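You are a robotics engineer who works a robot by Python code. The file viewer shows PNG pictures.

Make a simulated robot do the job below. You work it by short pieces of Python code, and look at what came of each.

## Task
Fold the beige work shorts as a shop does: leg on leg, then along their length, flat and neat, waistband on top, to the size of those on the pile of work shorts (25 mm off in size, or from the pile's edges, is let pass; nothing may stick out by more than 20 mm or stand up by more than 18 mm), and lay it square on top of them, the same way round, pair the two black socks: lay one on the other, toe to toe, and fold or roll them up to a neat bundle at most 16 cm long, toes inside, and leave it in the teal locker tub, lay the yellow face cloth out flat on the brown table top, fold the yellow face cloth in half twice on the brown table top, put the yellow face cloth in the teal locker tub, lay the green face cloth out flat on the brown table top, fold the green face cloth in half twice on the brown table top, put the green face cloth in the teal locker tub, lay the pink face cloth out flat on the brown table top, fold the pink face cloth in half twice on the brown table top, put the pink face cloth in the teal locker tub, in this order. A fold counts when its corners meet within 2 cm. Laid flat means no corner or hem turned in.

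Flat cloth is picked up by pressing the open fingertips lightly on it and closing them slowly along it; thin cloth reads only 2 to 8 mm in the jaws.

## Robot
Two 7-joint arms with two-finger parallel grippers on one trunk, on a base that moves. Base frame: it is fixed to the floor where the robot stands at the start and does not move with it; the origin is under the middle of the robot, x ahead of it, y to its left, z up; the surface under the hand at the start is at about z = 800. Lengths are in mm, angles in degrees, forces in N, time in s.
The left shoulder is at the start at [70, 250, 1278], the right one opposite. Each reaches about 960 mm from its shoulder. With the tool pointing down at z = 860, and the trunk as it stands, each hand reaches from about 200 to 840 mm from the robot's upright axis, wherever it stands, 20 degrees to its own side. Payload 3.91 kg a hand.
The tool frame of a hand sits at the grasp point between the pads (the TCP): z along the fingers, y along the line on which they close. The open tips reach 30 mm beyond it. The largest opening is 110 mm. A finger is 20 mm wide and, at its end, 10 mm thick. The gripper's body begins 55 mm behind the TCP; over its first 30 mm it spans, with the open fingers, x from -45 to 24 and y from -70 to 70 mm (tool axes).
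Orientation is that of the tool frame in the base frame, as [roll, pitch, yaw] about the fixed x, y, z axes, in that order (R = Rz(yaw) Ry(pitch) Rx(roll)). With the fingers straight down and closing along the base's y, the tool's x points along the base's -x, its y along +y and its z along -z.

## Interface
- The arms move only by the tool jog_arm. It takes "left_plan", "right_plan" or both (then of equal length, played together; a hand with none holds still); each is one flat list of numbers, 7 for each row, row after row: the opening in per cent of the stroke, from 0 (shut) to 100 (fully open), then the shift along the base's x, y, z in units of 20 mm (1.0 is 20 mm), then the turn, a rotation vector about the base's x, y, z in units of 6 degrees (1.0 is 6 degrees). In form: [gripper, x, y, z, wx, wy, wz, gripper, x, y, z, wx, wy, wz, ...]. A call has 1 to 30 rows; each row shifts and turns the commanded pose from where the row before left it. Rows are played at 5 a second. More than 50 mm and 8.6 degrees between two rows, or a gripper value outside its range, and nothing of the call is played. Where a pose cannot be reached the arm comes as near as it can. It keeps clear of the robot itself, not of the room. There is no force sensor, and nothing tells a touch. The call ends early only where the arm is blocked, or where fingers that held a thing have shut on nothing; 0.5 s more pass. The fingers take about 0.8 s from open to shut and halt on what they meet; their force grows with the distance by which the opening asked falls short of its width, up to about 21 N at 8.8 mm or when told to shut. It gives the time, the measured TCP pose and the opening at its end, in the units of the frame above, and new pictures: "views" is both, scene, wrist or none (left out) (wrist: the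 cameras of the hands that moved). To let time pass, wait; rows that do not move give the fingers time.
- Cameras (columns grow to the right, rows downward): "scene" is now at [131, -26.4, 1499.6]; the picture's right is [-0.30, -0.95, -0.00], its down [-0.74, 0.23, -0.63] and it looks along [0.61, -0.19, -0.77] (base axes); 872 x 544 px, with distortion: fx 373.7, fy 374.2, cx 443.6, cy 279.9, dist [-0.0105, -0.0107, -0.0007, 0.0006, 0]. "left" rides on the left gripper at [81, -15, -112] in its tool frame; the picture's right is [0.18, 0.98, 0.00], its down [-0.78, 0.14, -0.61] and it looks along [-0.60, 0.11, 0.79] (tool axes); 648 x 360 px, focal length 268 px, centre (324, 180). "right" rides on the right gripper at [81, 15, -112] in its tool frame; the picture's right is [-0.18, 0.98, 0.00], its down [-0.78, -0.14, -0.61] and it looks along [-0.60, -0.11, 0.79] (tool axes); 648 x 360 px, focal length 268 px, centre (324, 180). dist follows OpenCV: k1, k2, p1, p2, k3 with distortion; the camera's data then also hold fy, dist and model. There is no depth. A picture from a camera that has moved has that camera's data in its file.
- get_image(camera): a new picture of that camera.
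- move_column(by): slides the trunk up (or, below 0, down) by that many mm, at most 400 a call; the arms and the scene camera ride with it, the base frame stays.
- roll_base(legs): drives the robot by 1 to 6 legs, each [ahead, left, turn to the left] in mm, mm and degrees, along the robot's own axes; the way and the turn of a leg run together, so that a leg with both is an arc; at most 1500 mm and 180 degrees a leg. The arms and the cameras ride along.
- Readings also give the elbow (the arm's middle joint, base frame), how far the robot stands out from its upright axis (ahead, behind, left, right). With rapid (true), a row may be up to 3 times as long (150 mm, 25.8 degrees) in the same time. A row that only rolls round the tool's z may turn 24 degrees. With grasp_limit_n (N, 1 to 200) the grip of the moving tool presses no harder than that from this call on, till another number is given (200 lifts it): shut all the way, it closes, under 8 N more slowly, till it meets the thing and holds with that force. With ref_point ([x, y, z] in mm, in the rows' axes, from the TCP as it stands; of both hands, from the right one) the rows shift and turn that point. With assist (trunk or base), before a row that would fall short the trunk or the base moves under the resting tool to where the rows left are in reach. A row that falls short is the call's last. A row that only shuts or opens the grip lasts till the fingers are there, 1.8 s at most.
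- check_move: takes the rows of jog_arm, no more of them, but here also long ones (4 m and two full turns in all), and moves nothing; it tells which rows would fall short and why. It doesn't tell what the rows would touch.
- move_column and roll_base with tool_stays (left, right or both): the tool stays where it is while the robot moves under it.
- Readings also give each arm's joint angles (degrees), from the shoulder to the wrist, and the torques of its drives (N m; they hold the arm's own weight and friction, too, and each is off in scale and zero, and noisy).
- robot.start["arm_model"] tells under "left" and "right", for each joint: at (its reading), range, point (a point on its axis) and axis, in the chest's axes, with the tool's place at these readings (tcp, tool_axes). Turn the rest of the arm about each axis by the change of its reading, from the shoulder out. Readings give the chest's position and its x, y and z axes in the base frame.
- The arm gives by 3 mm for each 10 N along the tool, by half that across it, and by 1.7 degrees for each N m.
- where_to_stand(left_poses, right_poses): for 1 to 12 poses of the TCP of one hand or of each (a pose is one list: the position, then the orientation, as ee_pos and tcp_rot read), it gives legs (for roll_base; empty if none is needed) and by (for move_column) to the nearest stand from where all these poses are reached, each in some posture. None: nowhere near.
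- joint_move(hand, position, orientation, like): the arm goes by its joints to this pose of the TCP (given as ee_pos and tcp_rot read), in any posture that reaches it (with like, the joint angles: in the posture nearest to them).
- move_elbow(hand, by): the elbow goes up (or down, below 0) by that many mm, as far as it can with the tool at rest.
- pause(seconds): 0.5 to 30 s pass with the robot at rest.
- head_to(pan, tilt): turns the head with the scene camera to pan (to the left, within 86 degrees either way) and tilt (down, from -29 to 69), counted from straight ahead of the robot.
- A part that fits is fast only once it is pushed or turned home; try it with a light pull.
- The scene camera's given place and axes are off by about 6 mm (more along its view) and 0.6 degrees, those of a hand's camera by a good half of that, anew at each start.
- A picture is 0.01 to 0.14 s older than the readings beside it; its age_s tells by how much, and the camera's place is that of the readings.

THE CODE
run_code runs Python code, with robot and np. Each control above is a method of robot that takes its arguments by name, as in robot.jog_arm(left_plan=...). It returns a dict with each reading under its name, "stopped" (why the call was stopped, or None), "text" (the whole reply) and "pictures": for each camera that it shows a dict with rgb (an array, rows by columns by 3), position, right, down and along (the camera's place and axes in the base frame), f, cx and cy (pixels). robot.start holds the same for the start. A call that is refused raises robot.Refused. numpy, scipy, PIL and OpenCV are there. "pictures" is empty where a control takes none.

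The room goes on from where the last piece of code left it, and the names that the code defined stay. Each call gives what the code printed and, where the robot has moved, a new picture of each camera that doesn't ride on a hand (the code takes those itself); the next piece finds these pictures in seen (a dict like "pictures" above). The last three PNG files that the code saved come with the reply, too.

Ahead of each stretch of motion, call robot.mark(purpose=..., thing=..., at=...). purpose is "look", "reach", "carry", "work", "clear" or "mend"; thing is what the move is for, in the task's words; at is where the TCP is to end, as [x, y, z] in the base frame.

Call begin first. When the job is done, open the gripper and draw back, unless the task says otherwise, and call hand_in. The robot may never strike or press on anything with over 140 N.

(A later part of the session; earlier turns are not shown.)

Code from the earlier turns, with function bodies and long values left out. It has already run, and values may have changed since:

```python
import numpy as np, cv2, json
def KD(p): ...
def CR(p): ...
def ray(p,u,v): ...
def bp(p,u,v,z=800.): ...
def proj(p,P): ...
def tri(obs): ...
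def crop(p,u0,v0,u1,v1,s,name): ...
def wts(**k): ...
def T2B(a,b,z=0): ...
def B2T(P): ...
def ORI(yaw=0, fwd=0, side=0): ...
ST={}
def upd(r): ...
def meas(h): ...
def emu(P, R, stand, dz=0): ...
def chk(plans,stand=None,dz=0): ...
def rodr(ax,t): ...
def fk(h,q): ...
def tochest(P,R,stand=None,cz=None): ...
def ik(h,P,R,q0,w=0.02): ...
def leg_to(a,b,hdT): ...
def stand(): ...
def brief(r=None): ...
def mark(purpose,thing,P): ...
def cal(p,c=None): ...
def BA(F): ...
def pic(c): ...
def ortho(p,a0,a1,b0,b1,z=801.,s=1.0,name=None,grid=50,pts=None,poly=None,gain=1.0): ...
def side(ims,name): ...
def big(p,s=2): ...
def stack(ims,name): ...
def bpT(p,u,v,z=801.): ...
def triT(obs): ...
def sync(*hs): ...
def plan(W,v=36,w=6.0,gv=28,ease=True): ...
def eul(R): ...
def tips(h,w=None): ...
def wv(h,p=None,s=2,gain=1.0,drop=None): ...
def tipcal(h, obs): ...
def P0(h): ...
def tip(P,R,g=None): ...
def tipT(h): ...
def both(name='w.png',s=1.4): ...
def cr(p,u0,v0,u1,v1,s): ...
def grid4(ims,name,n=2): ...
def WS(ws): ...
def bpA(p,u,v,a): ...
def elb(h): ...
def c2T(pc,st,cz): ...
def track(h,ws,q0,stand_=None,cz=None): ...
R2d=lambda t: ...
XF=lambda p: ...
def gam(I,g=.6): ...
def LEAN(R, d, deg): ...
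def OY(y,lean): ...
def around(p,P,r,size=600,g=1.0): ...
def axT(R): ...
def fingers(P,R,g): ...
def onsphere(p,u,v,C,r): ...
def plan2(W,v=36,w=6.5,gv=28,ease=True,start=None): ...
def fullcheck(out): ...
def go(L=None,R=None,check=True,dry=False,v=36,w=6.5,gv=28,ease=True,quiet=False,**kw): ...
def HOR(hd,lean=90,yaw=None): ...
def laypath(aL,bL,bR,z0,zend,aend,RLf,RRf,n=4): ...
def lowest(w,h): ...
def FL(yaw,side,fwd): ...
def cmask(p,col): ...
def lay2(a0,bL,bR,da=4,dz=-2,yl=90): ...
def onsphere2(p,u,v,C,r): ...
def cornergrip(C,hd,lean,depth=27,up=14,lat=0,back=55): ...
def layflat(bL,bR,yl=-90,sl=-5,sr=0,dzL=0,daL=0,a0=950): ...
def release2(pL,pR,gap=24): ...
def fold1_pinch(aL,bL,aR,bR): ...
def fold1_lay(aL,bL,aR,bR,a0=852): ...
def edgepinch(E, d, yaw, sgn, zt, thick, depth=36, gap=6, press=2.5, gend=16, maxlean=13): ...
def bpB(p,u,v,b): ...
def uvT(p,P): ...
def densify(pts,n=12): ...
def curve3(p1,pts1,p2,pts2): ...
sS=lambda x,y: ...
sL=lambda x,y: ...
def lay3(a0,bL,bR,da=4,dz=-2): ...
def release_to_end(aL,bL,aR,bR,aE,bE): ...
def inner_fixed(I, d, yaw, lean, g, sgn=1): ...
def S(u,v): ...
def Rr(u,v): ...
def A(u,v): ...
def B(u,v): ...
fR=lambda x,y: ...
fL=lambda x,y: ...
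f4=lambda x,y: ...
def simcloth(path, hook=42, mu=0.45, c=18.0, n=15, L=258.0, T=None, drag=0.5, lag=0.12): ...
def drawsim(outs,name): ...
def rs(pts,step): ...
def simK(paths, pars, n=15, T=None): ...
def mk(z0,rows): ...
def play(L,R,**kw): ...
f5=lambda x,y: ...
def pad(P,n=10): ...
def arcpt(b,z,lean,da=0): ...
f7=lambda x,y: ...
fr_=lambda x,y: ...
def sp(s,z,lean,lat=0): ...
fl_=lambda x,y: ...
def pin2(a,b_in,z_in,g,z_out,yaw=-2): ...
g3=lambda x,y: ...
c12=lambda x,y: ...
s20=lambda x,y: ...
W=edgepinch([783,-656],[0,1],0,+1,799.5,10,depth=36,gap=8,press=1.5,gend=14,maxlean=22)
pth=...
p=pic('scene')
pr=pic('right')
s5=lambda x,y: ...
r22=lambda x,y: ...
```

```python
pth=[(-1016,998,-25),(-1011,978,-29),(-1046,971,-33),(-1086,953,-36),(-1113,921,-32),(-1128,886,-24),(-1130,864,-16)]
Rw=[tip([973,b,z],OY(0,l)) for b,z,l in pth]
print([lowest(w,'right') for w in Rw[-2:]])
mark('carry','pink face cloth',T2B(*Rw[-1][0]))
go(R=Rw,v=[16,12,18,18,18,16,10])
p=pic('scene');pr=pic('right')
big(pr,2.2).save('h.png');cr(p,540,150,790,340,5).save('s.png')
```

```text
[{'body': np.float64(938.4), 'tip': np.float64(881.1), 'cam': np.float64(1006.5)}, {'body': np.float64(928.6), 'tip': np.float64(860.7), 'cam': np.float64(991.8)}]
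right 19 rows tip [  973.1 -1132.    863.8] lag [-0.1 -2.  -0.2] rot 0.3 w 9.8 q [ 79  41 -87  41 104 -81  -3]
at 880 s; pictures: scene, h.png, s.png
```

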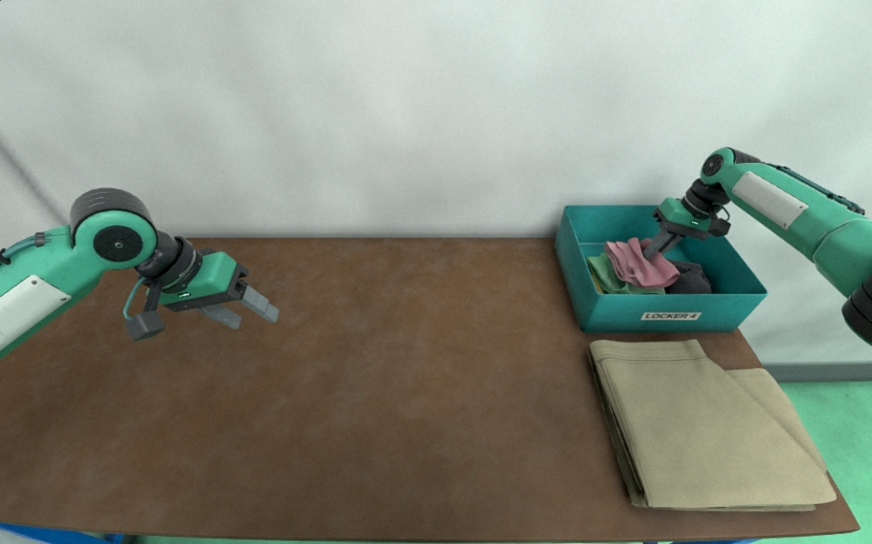

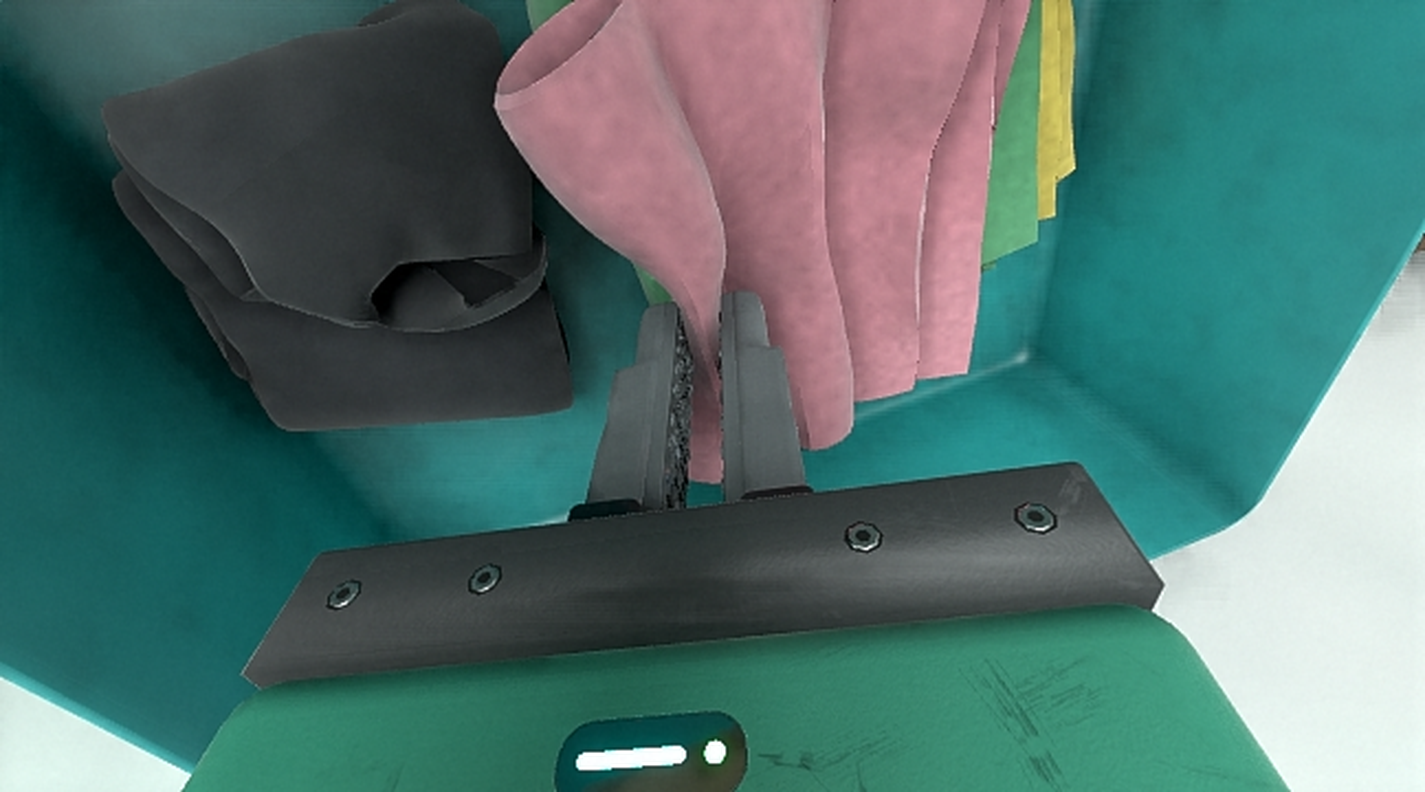

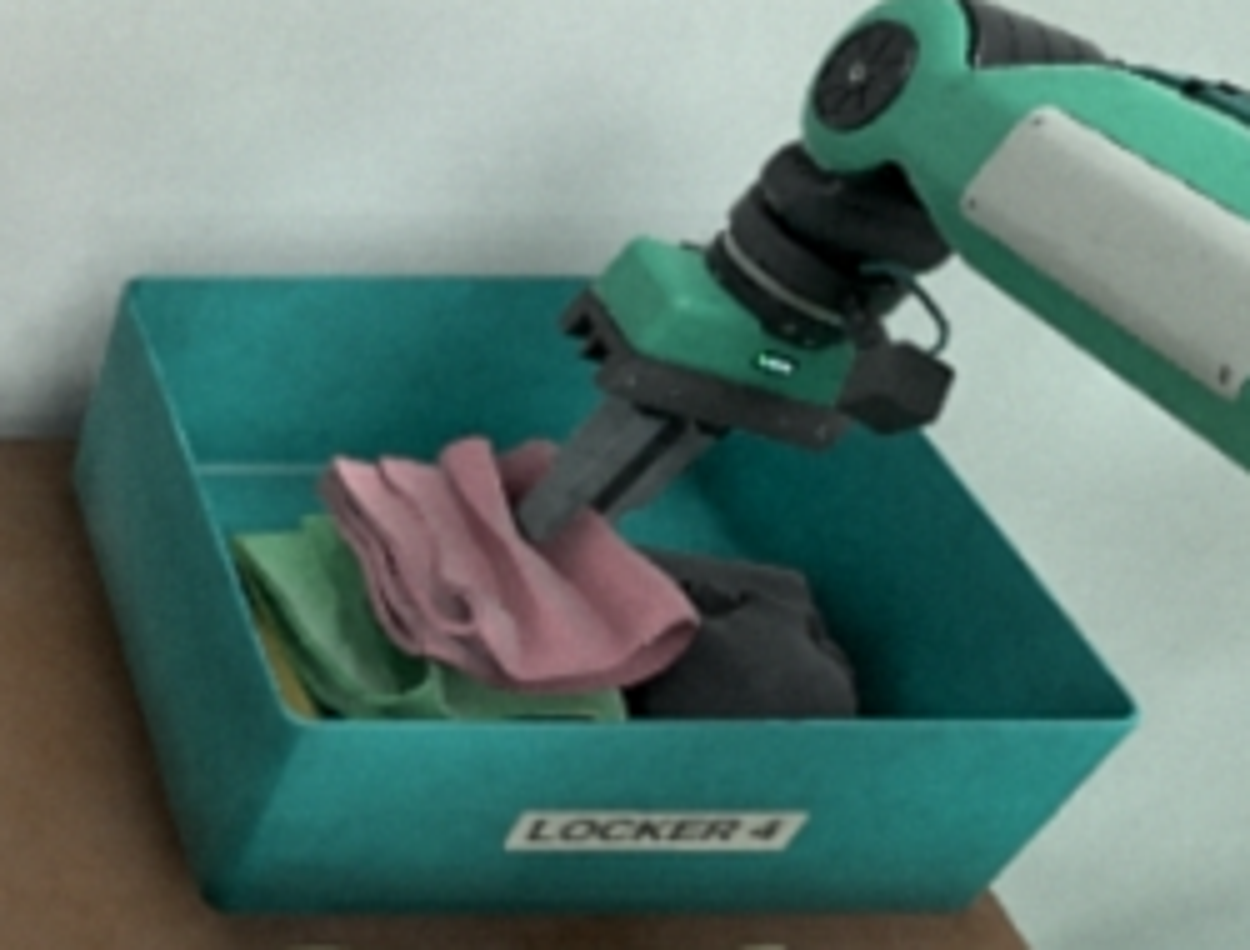

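```python
s5=lambda x,y:(540+x/5,150+y/5)
print('pink T2',triT([(p,*s5(335,458)),(pr,*r22(970,372))]))
print('pink T1',triT([(p,*s5(383,457)),(pr,*r22(915,387))]))
print('ridge far',triT([(p,*s5(465,440)),(pr,*r22(835,445))]))
print('green T2',triT([(p,*s5(237,538)),(pr,*r22(1037,241))]))
print('green T1?',triT([(p,*s5(305,518)),(pr,*r22(984,268))]))
print('pink spine near',triT([(p,*s5(697,615)),(pr,*r22(497,100))]))
cr(p,578,228,690,300,14).save('s.png'); cr(pr,350,0,510,220,4.5).save('h.png')
```

```text
pink T2 (array([ 1019.3, -1049. ,   868.7]), array([2.8, 2.8]))
pink T1 (array([ 1017. , -1069.9,   870.3]), array([3.4, 3.4]))
ridge far (array([ 1017.9, -1103.7,   880.9]), array([2.3, 2.3]))
green T2 (array([  995.6, -1005.6,   841.1]), array([2.8, 2.8]))
green T1? (array([  994.2, -1033.6,   852.3]), array([4.5, 4.5]))
pink spine near (array([  905.7, -1161.4,   883.1]), array([1.9, 1.9]))
at 880 s; pictures: s.png, h.png
```

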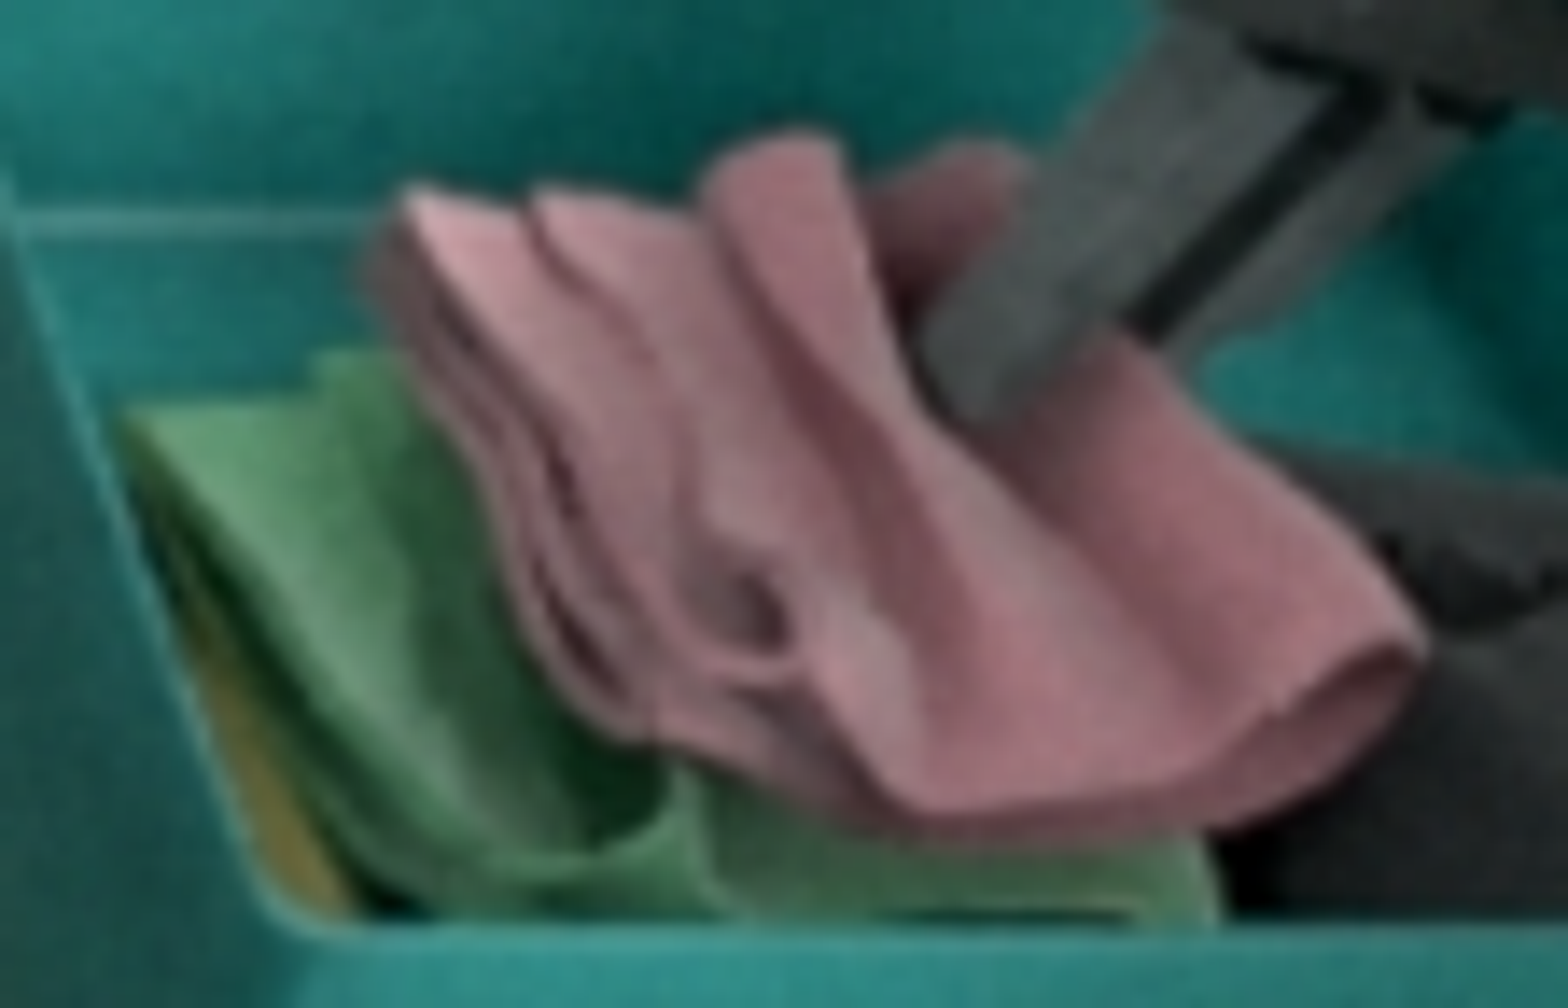

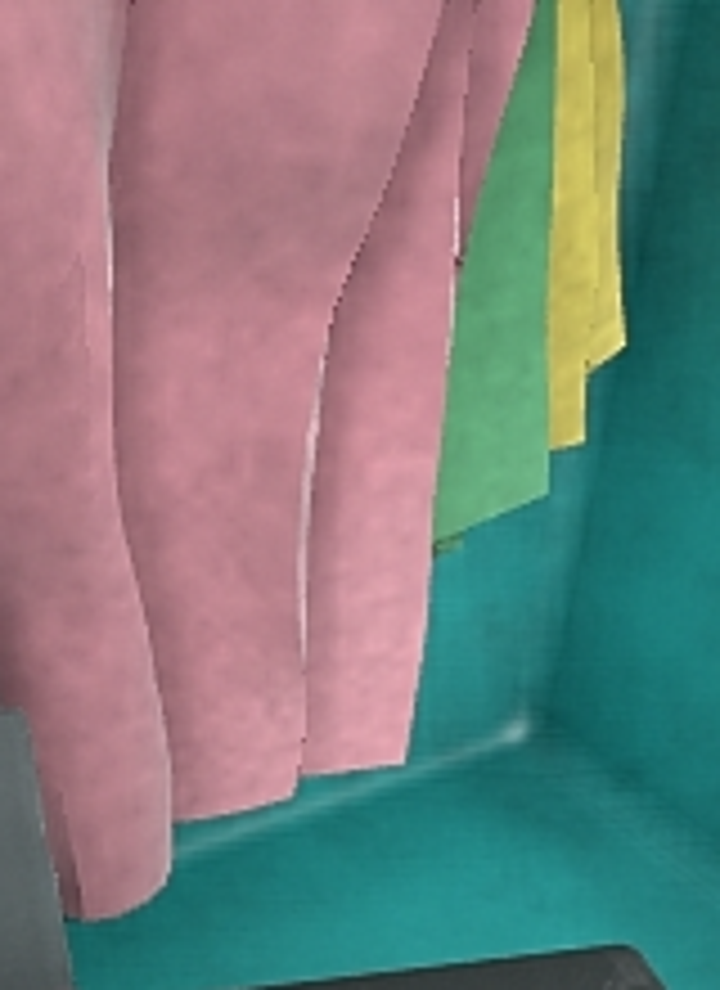

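```python
pth=[(-1122,893,-18),(-1099,932,-20),(-1066,958,-20),(-1046,980,-18),(-1052,1020,-16),(-1110,1040,-16)]
Rw=[tip([973,b,z],OY(0,l)) for b,z,l in pth]
mark('mend','pink face cloth',T2B(*Rw[-1][0]))
go(R=Rw,v=[12,16,16,16,18,20])
upd(robot.pause(seconds=0.6))
print(ST['right_gripper_width'])
p=pic('scene');pr=pic('right')
big(pr,2.2).save('h.png');cr(p,560,150,740,320,7).save('s.png')
print([ (j['range']) for j in robot.start['arm_model']['right']['joints']] if 'joints' in robot.start['arm_model']['right'] else robot.start['arm_model']['right'])
```

```text
right 18 rows tip [  973.4 -1112.3  1039.5] lag [ 0.5 -2.2 -0.4] rot 0.1 w 9.8 q [ 92  42 -85  47 102 -94   6]
9.8
{'at': [-28.77, 127.34, 19.75, 117.33, -66.15, 63.96, -142.44], 'range': [[-66.0, 170.0], [-23.0, 147.0], [-147.0, 147.0], [2.0, 144.0], [-164.0, 164.0], [-115.0, 115.0], [-172.0, 172.0]], 'point': [[66.3, -172.4, 0.8], [66.3, -248.0, 0.9], [101.2, -343.3, 65.0], [201.6, -561.6, 210.1], [300.2, -509.1, 166.0], [480.1, -371.7, 56.3], [480.6, -372.1, 1.3]], 'axis': [[0.0, -1.0, 0.0016], [-0.8779, 0.0008, 0.4788], [0.2904, -0.7942, 0.5337], [0.0616, 0.5721, 0.8179], [0.715, 0.5465, -0.4361], [-0.6121, 0.7907, -0.0127], [0.0102, -0.0081, -0.9999]], 'slides': [False, False, False, False, False, False, False], 'tcp': [482.0, -373.2, -133.7], 'tool_axes': [[-0.9999, -0.0032, -0.0102], [-0.0031, 1.0, -0.0081], [0.0102, -0.0081, -0.9999]]}
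at 884 s; pictures: scene, h.png, s.png
```

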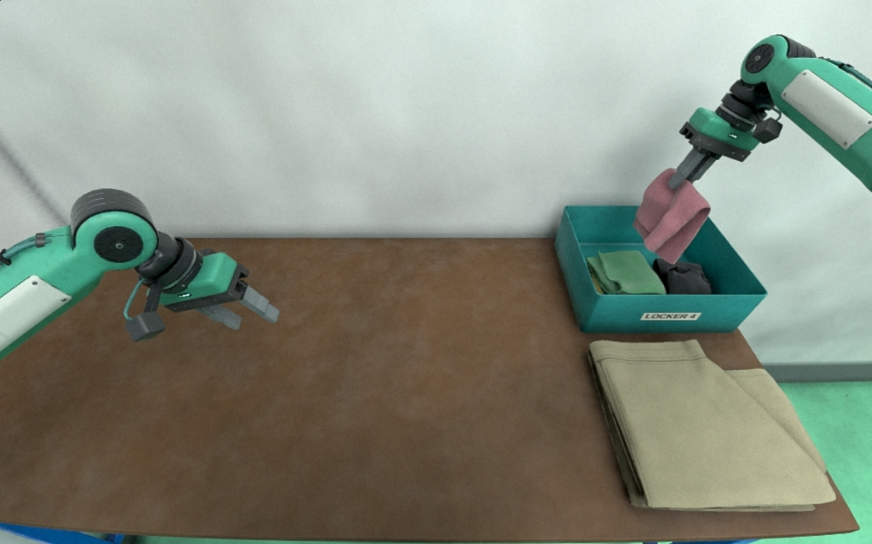

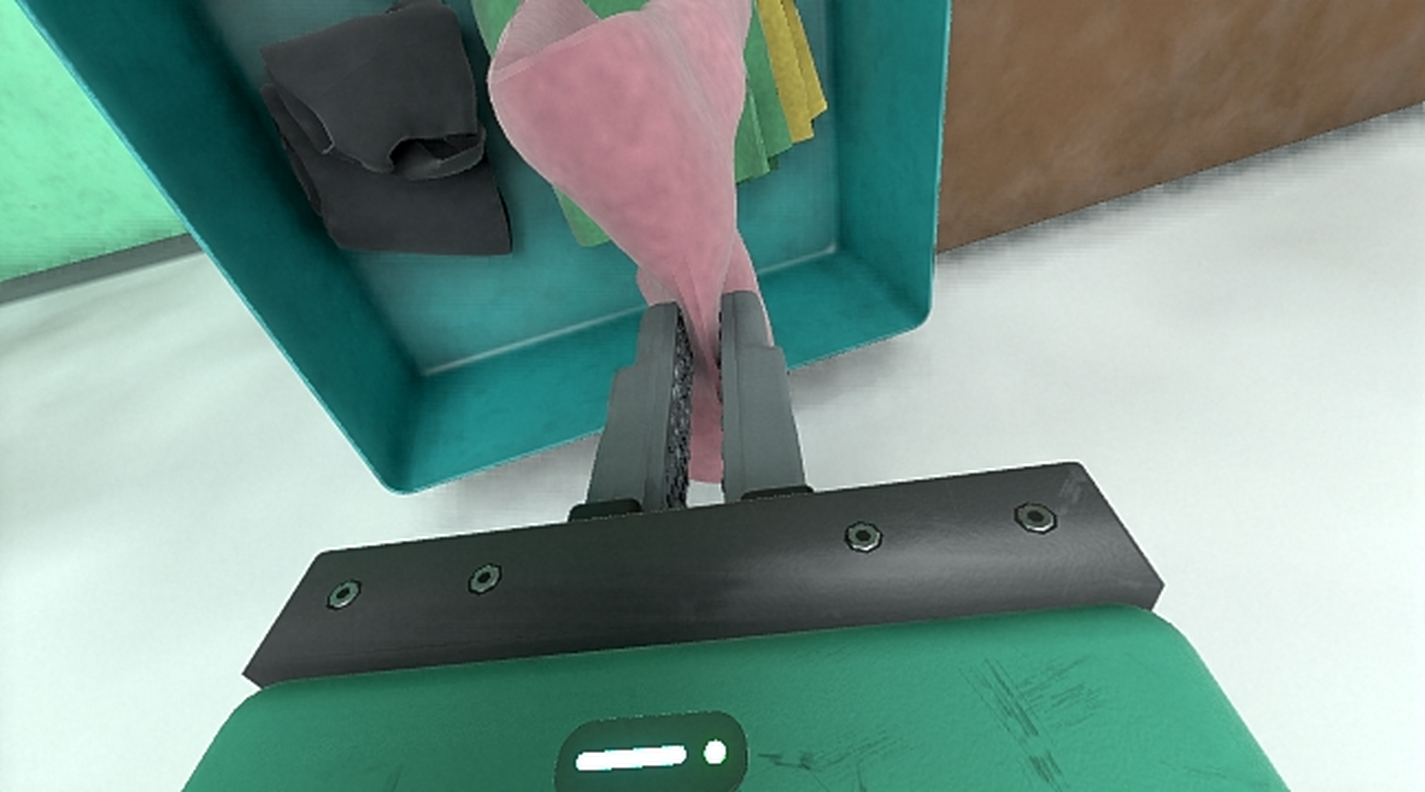

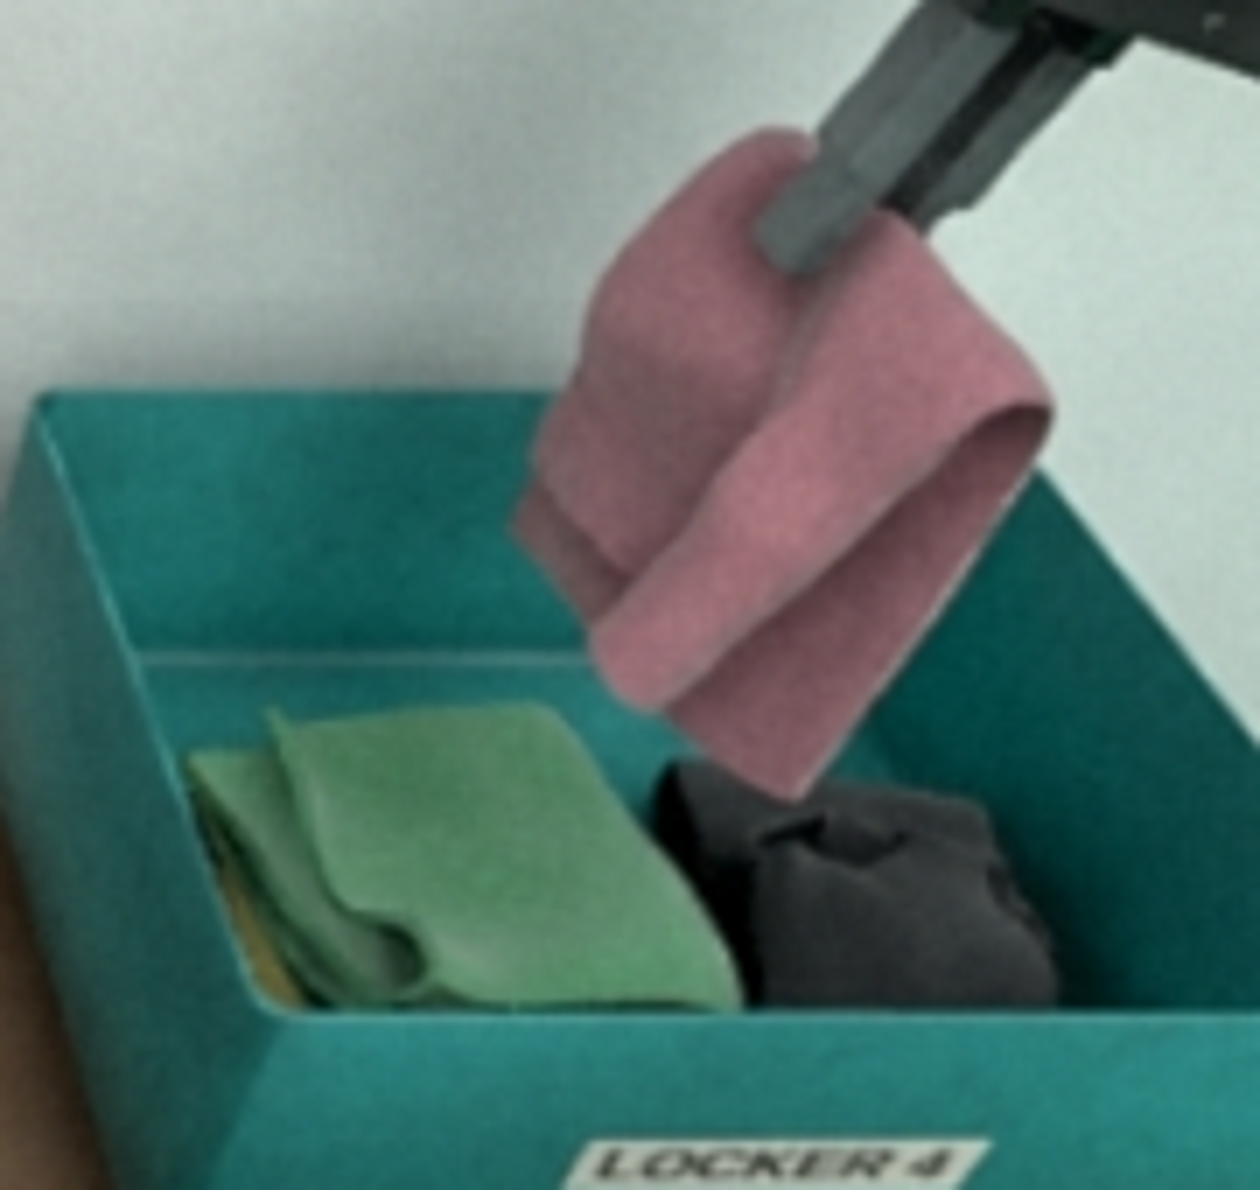

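```python
side([cr(pr,320,20,390,100,12),cr(p,578,240,630,300,16)],'h.png')
s7=lambda x,y:(560+x/7,150+y/7)
print('T1',triT([(p,*s7(272,708)),(pr,*r22(769,171))]),'T2',triT([(p,*s7(190,755)),(pr,*r22(791,147))]))
print([bpT(pr,*r22(778,166),z) for z in (825,832)],'yellow',bpT(pr,*r22(815,136),822),bpT(pr,*r22(828,110),815))
```

```text
T1 (array([  997.7, -1028.7,   860.2]), array([3.1, 3.1])) T2 (array([  994.7, -1006.9,   841.5]), array([3.9, 3.9]))
[array([ 1005.4, -1013.3,   825. ]), array([ 1003.1, -1015.7,   832. ])] yellow [ 994.9 -986.6  822. ] [ 984. -974.  815.]
at 884 s; pictures: h.png
```

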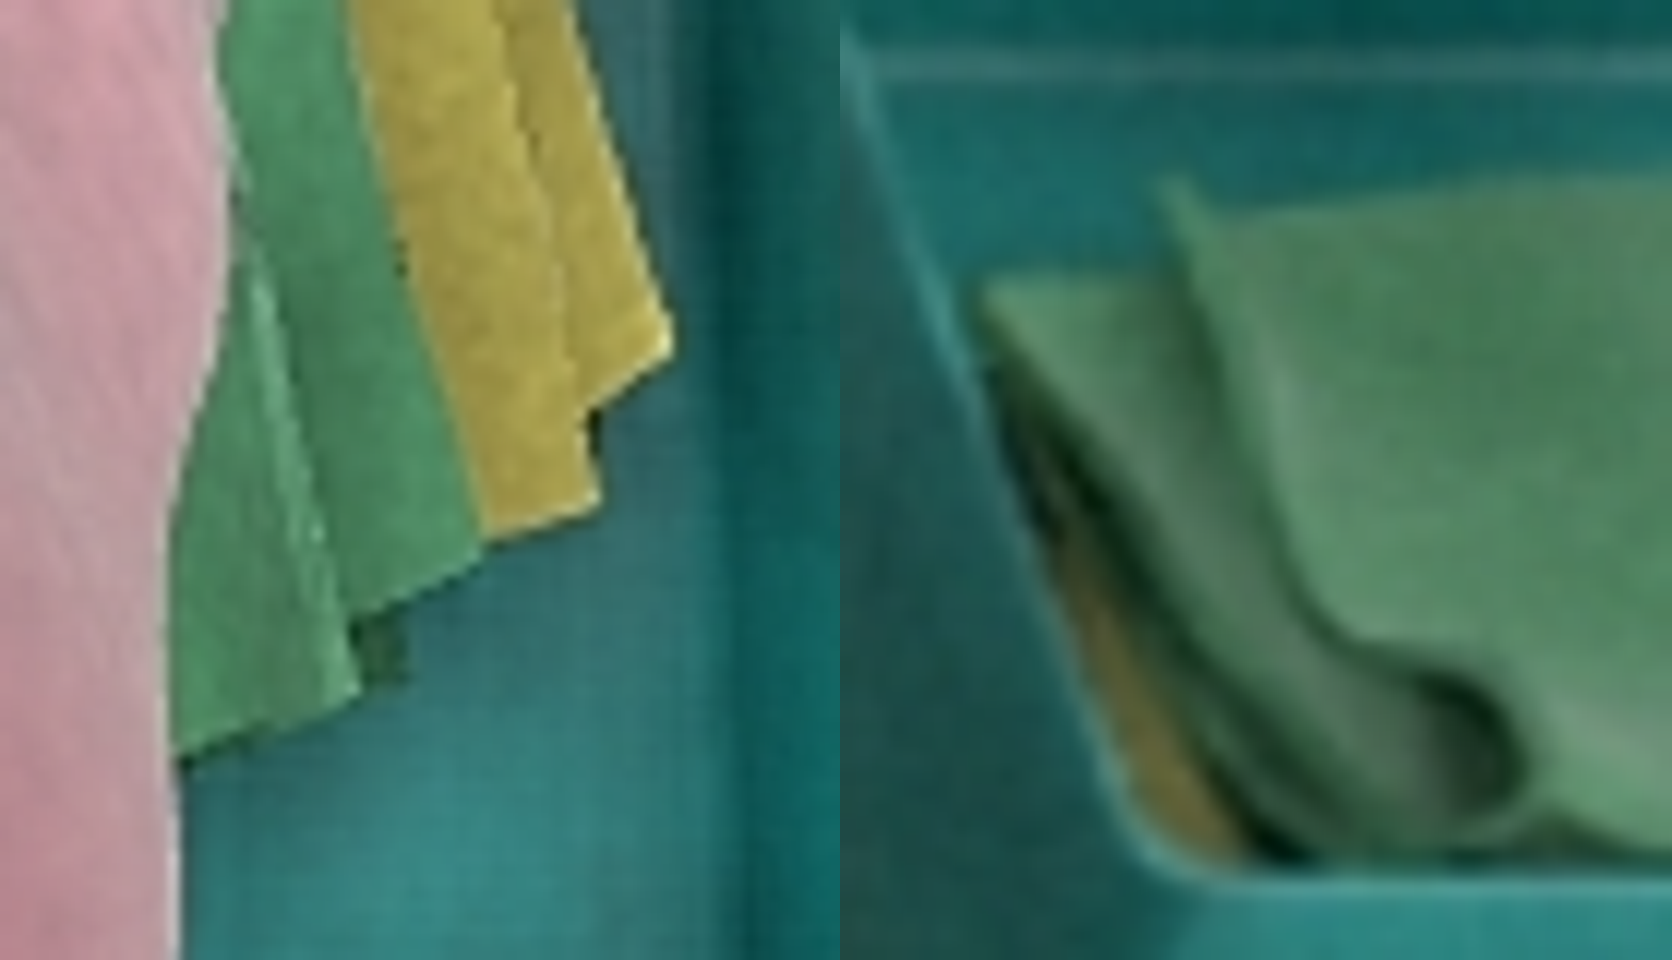

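```python
turn=[tip([965,-1118,1042],OY(45,-10)),tip([952,-1126,1040],OY(90,-6)),tip([940,-1134,1034],OY(135,-12)),tip([930,-1141,1015],OY(174,-20))]
lay=[tip([930,b,z],OY(y,l)) for b,z,y,l in [(-1139,985,174,-24),(-1128,964,175,-27),(-1095,955,176,-31),(-1060,935,177,-30),(-1036,904,178,-22),(-1025,880,178,-14),(-1023,867,178,-9)]]
print(track('right',WS(turn+lay),np.array(ST['right_joint angles'])))
print(go(R=turn+lay,v=20,w=8,dry=True))
print([lowest(w,'right') for w in lay[-4:]])
```

```text
right [  969. -1122.  1072.] q [  94.   36.  -89.   40.   97. -102.  -40.] err 0.0 elbowT [  623. -1148.  1227.]
right [  955. -1126.  1070.] q [  95.   40.  -91.   50.   92. -100.  -80.] err 0.0 elbowT [  608. -1168.  1230.]
right [  944. -1130.  1063.] q [  96.   40.  -95.   53.   88. -102. -122.] err 0.0 elbowT [  608. -1168.  1234.]
right [  931. -1131.  1043.] q [  97.   44. -100.   67.   79.  -97. -152.] err 0.0 elbowT [  589. -1191.  1236.]
right [  931. -1127.  1012.] q [  95.   43. -102.   68.   76.  -96. -150.] err 0.0 elbowT [  596. -1184.  1225.]
right [  931. -1114.   991.] q [  94.   41. -104.   69.   74.  -95. -147.] err 0.0 elbowT [  603. -1175.  1218.]
right [  931. -1080.   981.] q [  93.   37. -105.   70.   72.  -97. -143.] err 0.0 elbowT [  618. -1156.  1215.]
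right [  931. -1045.   961.] q [  91.   35. -105.   71.   72.  -96. -141.] err 0.0 elbowT [  628. -1141.  1205.]
right [  930. -1025.   932.] q [  88.   36. -102.   71.   76.  -91. -141.] err 0.0 elbowT [  626. -1145.  1188.]
right [  930. -1018.   909.] q [  85.   37.  -99.   71.   79.  -86. -143.] err 0.0 elbowT [  619. -1154.  1172.]
right [  930. -1018.   897.] q [  83.   38.  -97.   70.   82.  -83. -145.] err 0.0 elbowT [  613. -1161.  1163.]
[  83.48572099   38.39478103  -97.22473056   69.86629082   81.66115037
  -82.83599275 -145.16161885]
40 rows; CHECK: every row is in reach
True
[{'body': np.float64(977.6), 'tip': np.float64(929.0), 'cam': np.float64(1048.4)}, {'body': np.float64(959.6), 'tip': np.float64(899.5), 'cam': np.float64(1026.5)}, {'body': np.float64(947.5), 'tip': np.float64(877.1), 'cam': np.float64(1009.3)}, {'body': np.float64(941.3), 'tip': np.float64(865.1), 'cam': np.float64(999.2)}]
at 884 s; pictures: scene
```

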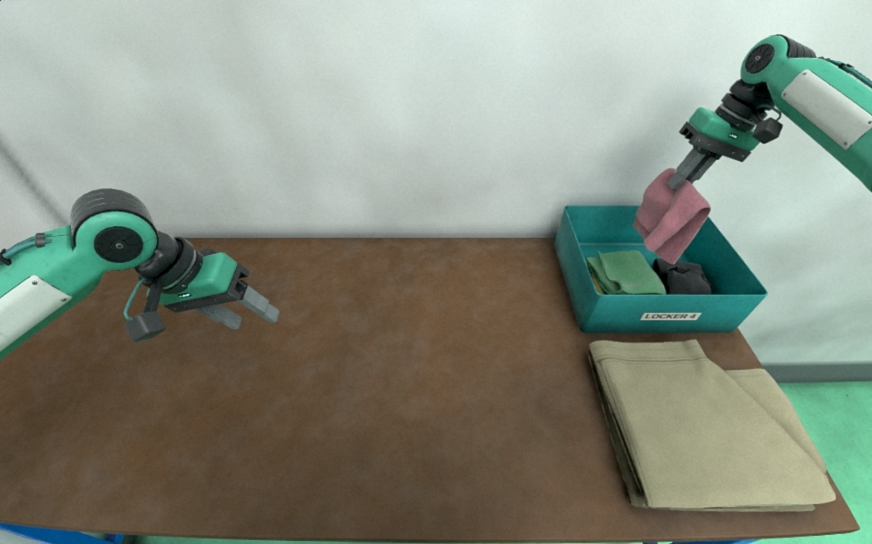

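```python
turn=[tip([965,-1118,1042],OY(45,-10)),tip([952,-1126,1040],OY(90,-6)),tip([940,-1134,1032],OY(135,-12)),tip([930,-1140,1003],OY(180,-22))]
mark('mend','pink face cloth',T2B(*turn[-1][0]))
go(R=turn,v=20,w=8)
upd(robot.pause(seconds=0.6))
print(ST['right_gripper_width'])
p=pic('scene');pr=pic('right')
big(pr,2.2).save('h.png');cr(p,570,160,750,320,7).save('s.png')
```

```text
right 26 rows tip [  929.1 -1141.6  1002.6] lag [-0.9 -1.6 -0.4] rot 0.2 w 9.0 q [  97   46 -100   72   76  -96 -155]
9.0
at 891 s; pictures: scene, h.png, s.png
```

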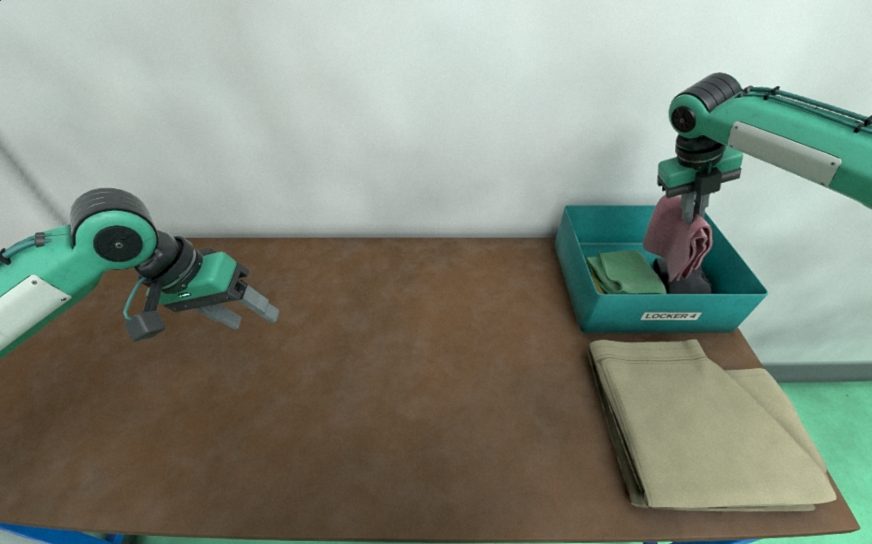

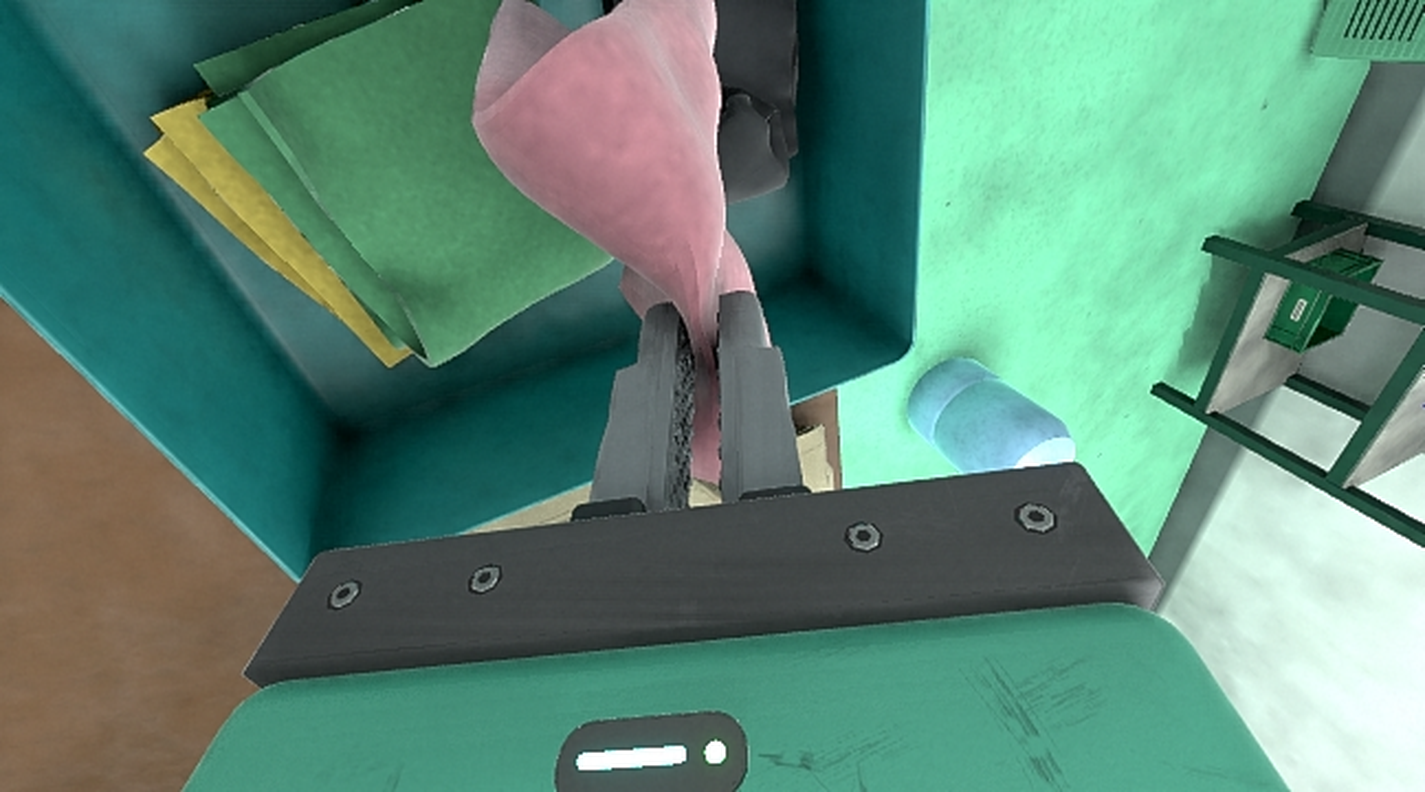

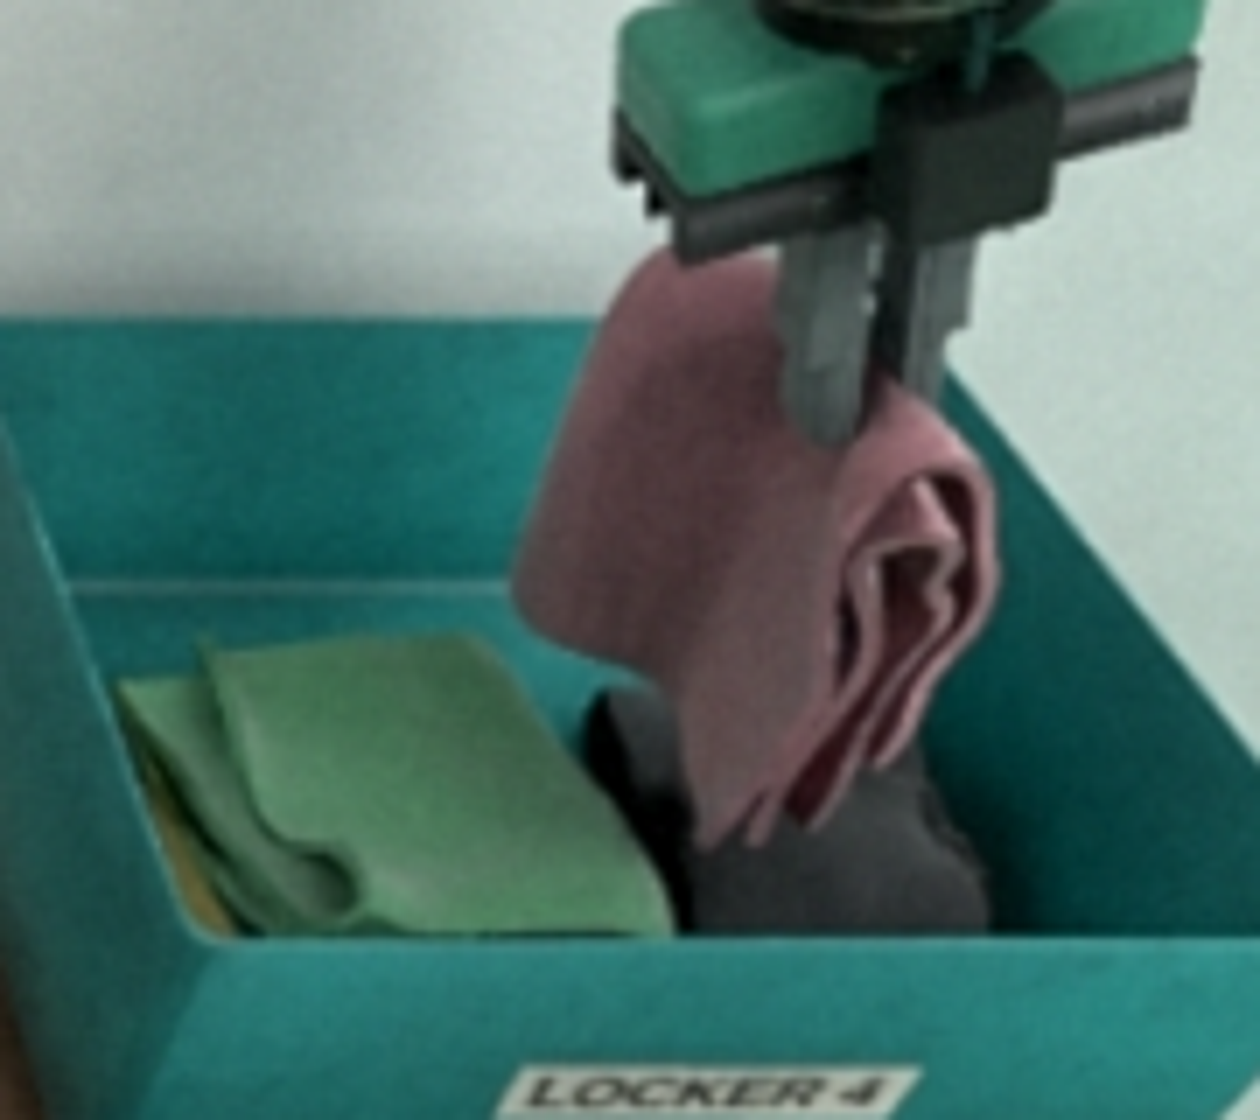

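```python
prG=pr; pG=p
s7=lambda x,y:(570+x/7,160+y/7)
print(B2T(pr['position']).round(0))
cr(pr,55,10,135,90,12).save('h.png')
print('T1',triT([(p,*s7(203,638)),(pr,*r22(243,91))]),'T2',triT([(p,*s7(120,683)),(pr,*r22(199,117))]))
for z in (818,824,830,836): print(z,'B',bpT(pr,*r22(194,66),z),'yT1',bpT(pr,*r22(150,118),z),'yT2',bpT(pr,*r22(144,154),z))
print('pinkB1',triT([(p,*s7(705,850)),(pr,*r22(620,288))]))
for a in (990,1005,1020): print(bpA(p,*s7(515,605),a))
```

```text
[ 1014. -1103.  1139.]
T1 (array([ 1001.6, -1029.4,   858.4]), array([1.2, 1.2])) T2 (array([  996.8, -1006.2,   842.3]), array([2.1, 2.1]))
818 B [ 1010.6 -1009.2   818. ] yT1 [ 997.7 -984.6  818. ] yT2 [ 986.5 -974.6  818. ]
824 B [ 1010.7 -1011.    824. ] yT1 [ 998.  -986.8  824. ] yT2 [ 987. -977.  824.]
830 B [ 1010.7 -1012.7   830. ] yT1 [ 998.3 -989.   830. ] yT2 [ 987.5 -979.4  830. ]
836 B [ 1010.8 -1014.5   836. ] yT1 [ 998.6 -991.2  836. ] yT2 [ 988.  -981.8  836. ]
pinkB1 (array([  890. , -1136.7,   876.3]), array([1., 1.]))
[  990.  -1116.4   883.2]
[ 1005.  -1127.    870.1]
[ 1020.  -1137.5   857.1]
at 891 s; pictures: h.png
```

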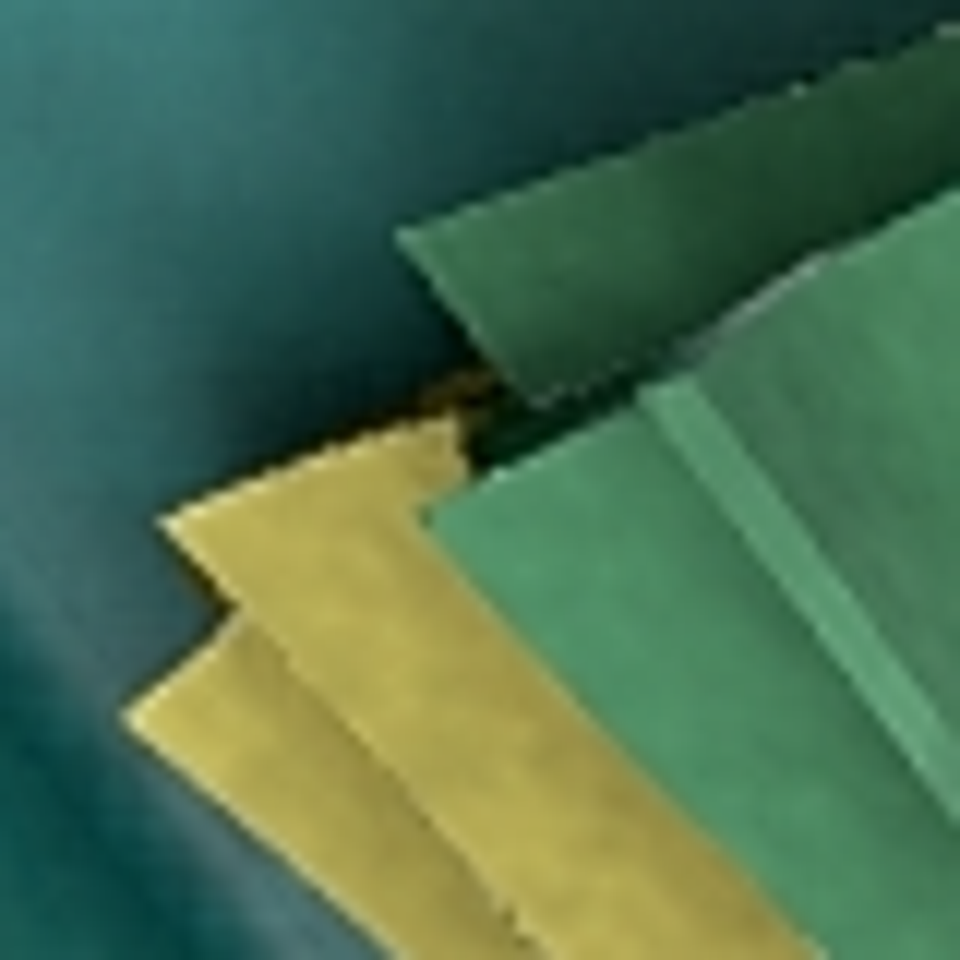

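```python
lay=[tip([930,b,z],OY(180,l)) for b,z,l in [(-1137,980,-25),(-1126,962,-28),(-1094,953,-31),(-1060,934,-30),(-1036,904,-22),(-1025,880,-14),(-1023,868,-10)]]
mark('carry','pink face cloth',T2B(*lay[-1][0]))
go(R=lay,v=[12,10,16,18,18,14,8])
print(ST['right_gripper_width'])
p=pic('scene');pr=pic('right')
big(pr,2.2).save('h.png');cr(p,560,180,720,320,8).save('s.png')
```

```text
right 17 rows tip [  929.1 -1024.6   867.7] lag [-0.8 -1.7 -0.2] rot 0.2 w 8.6 q [  84   40  -97   72   80  -83 -146]
8.6
at 894 s; pictures: scene, h.png, s.png
```

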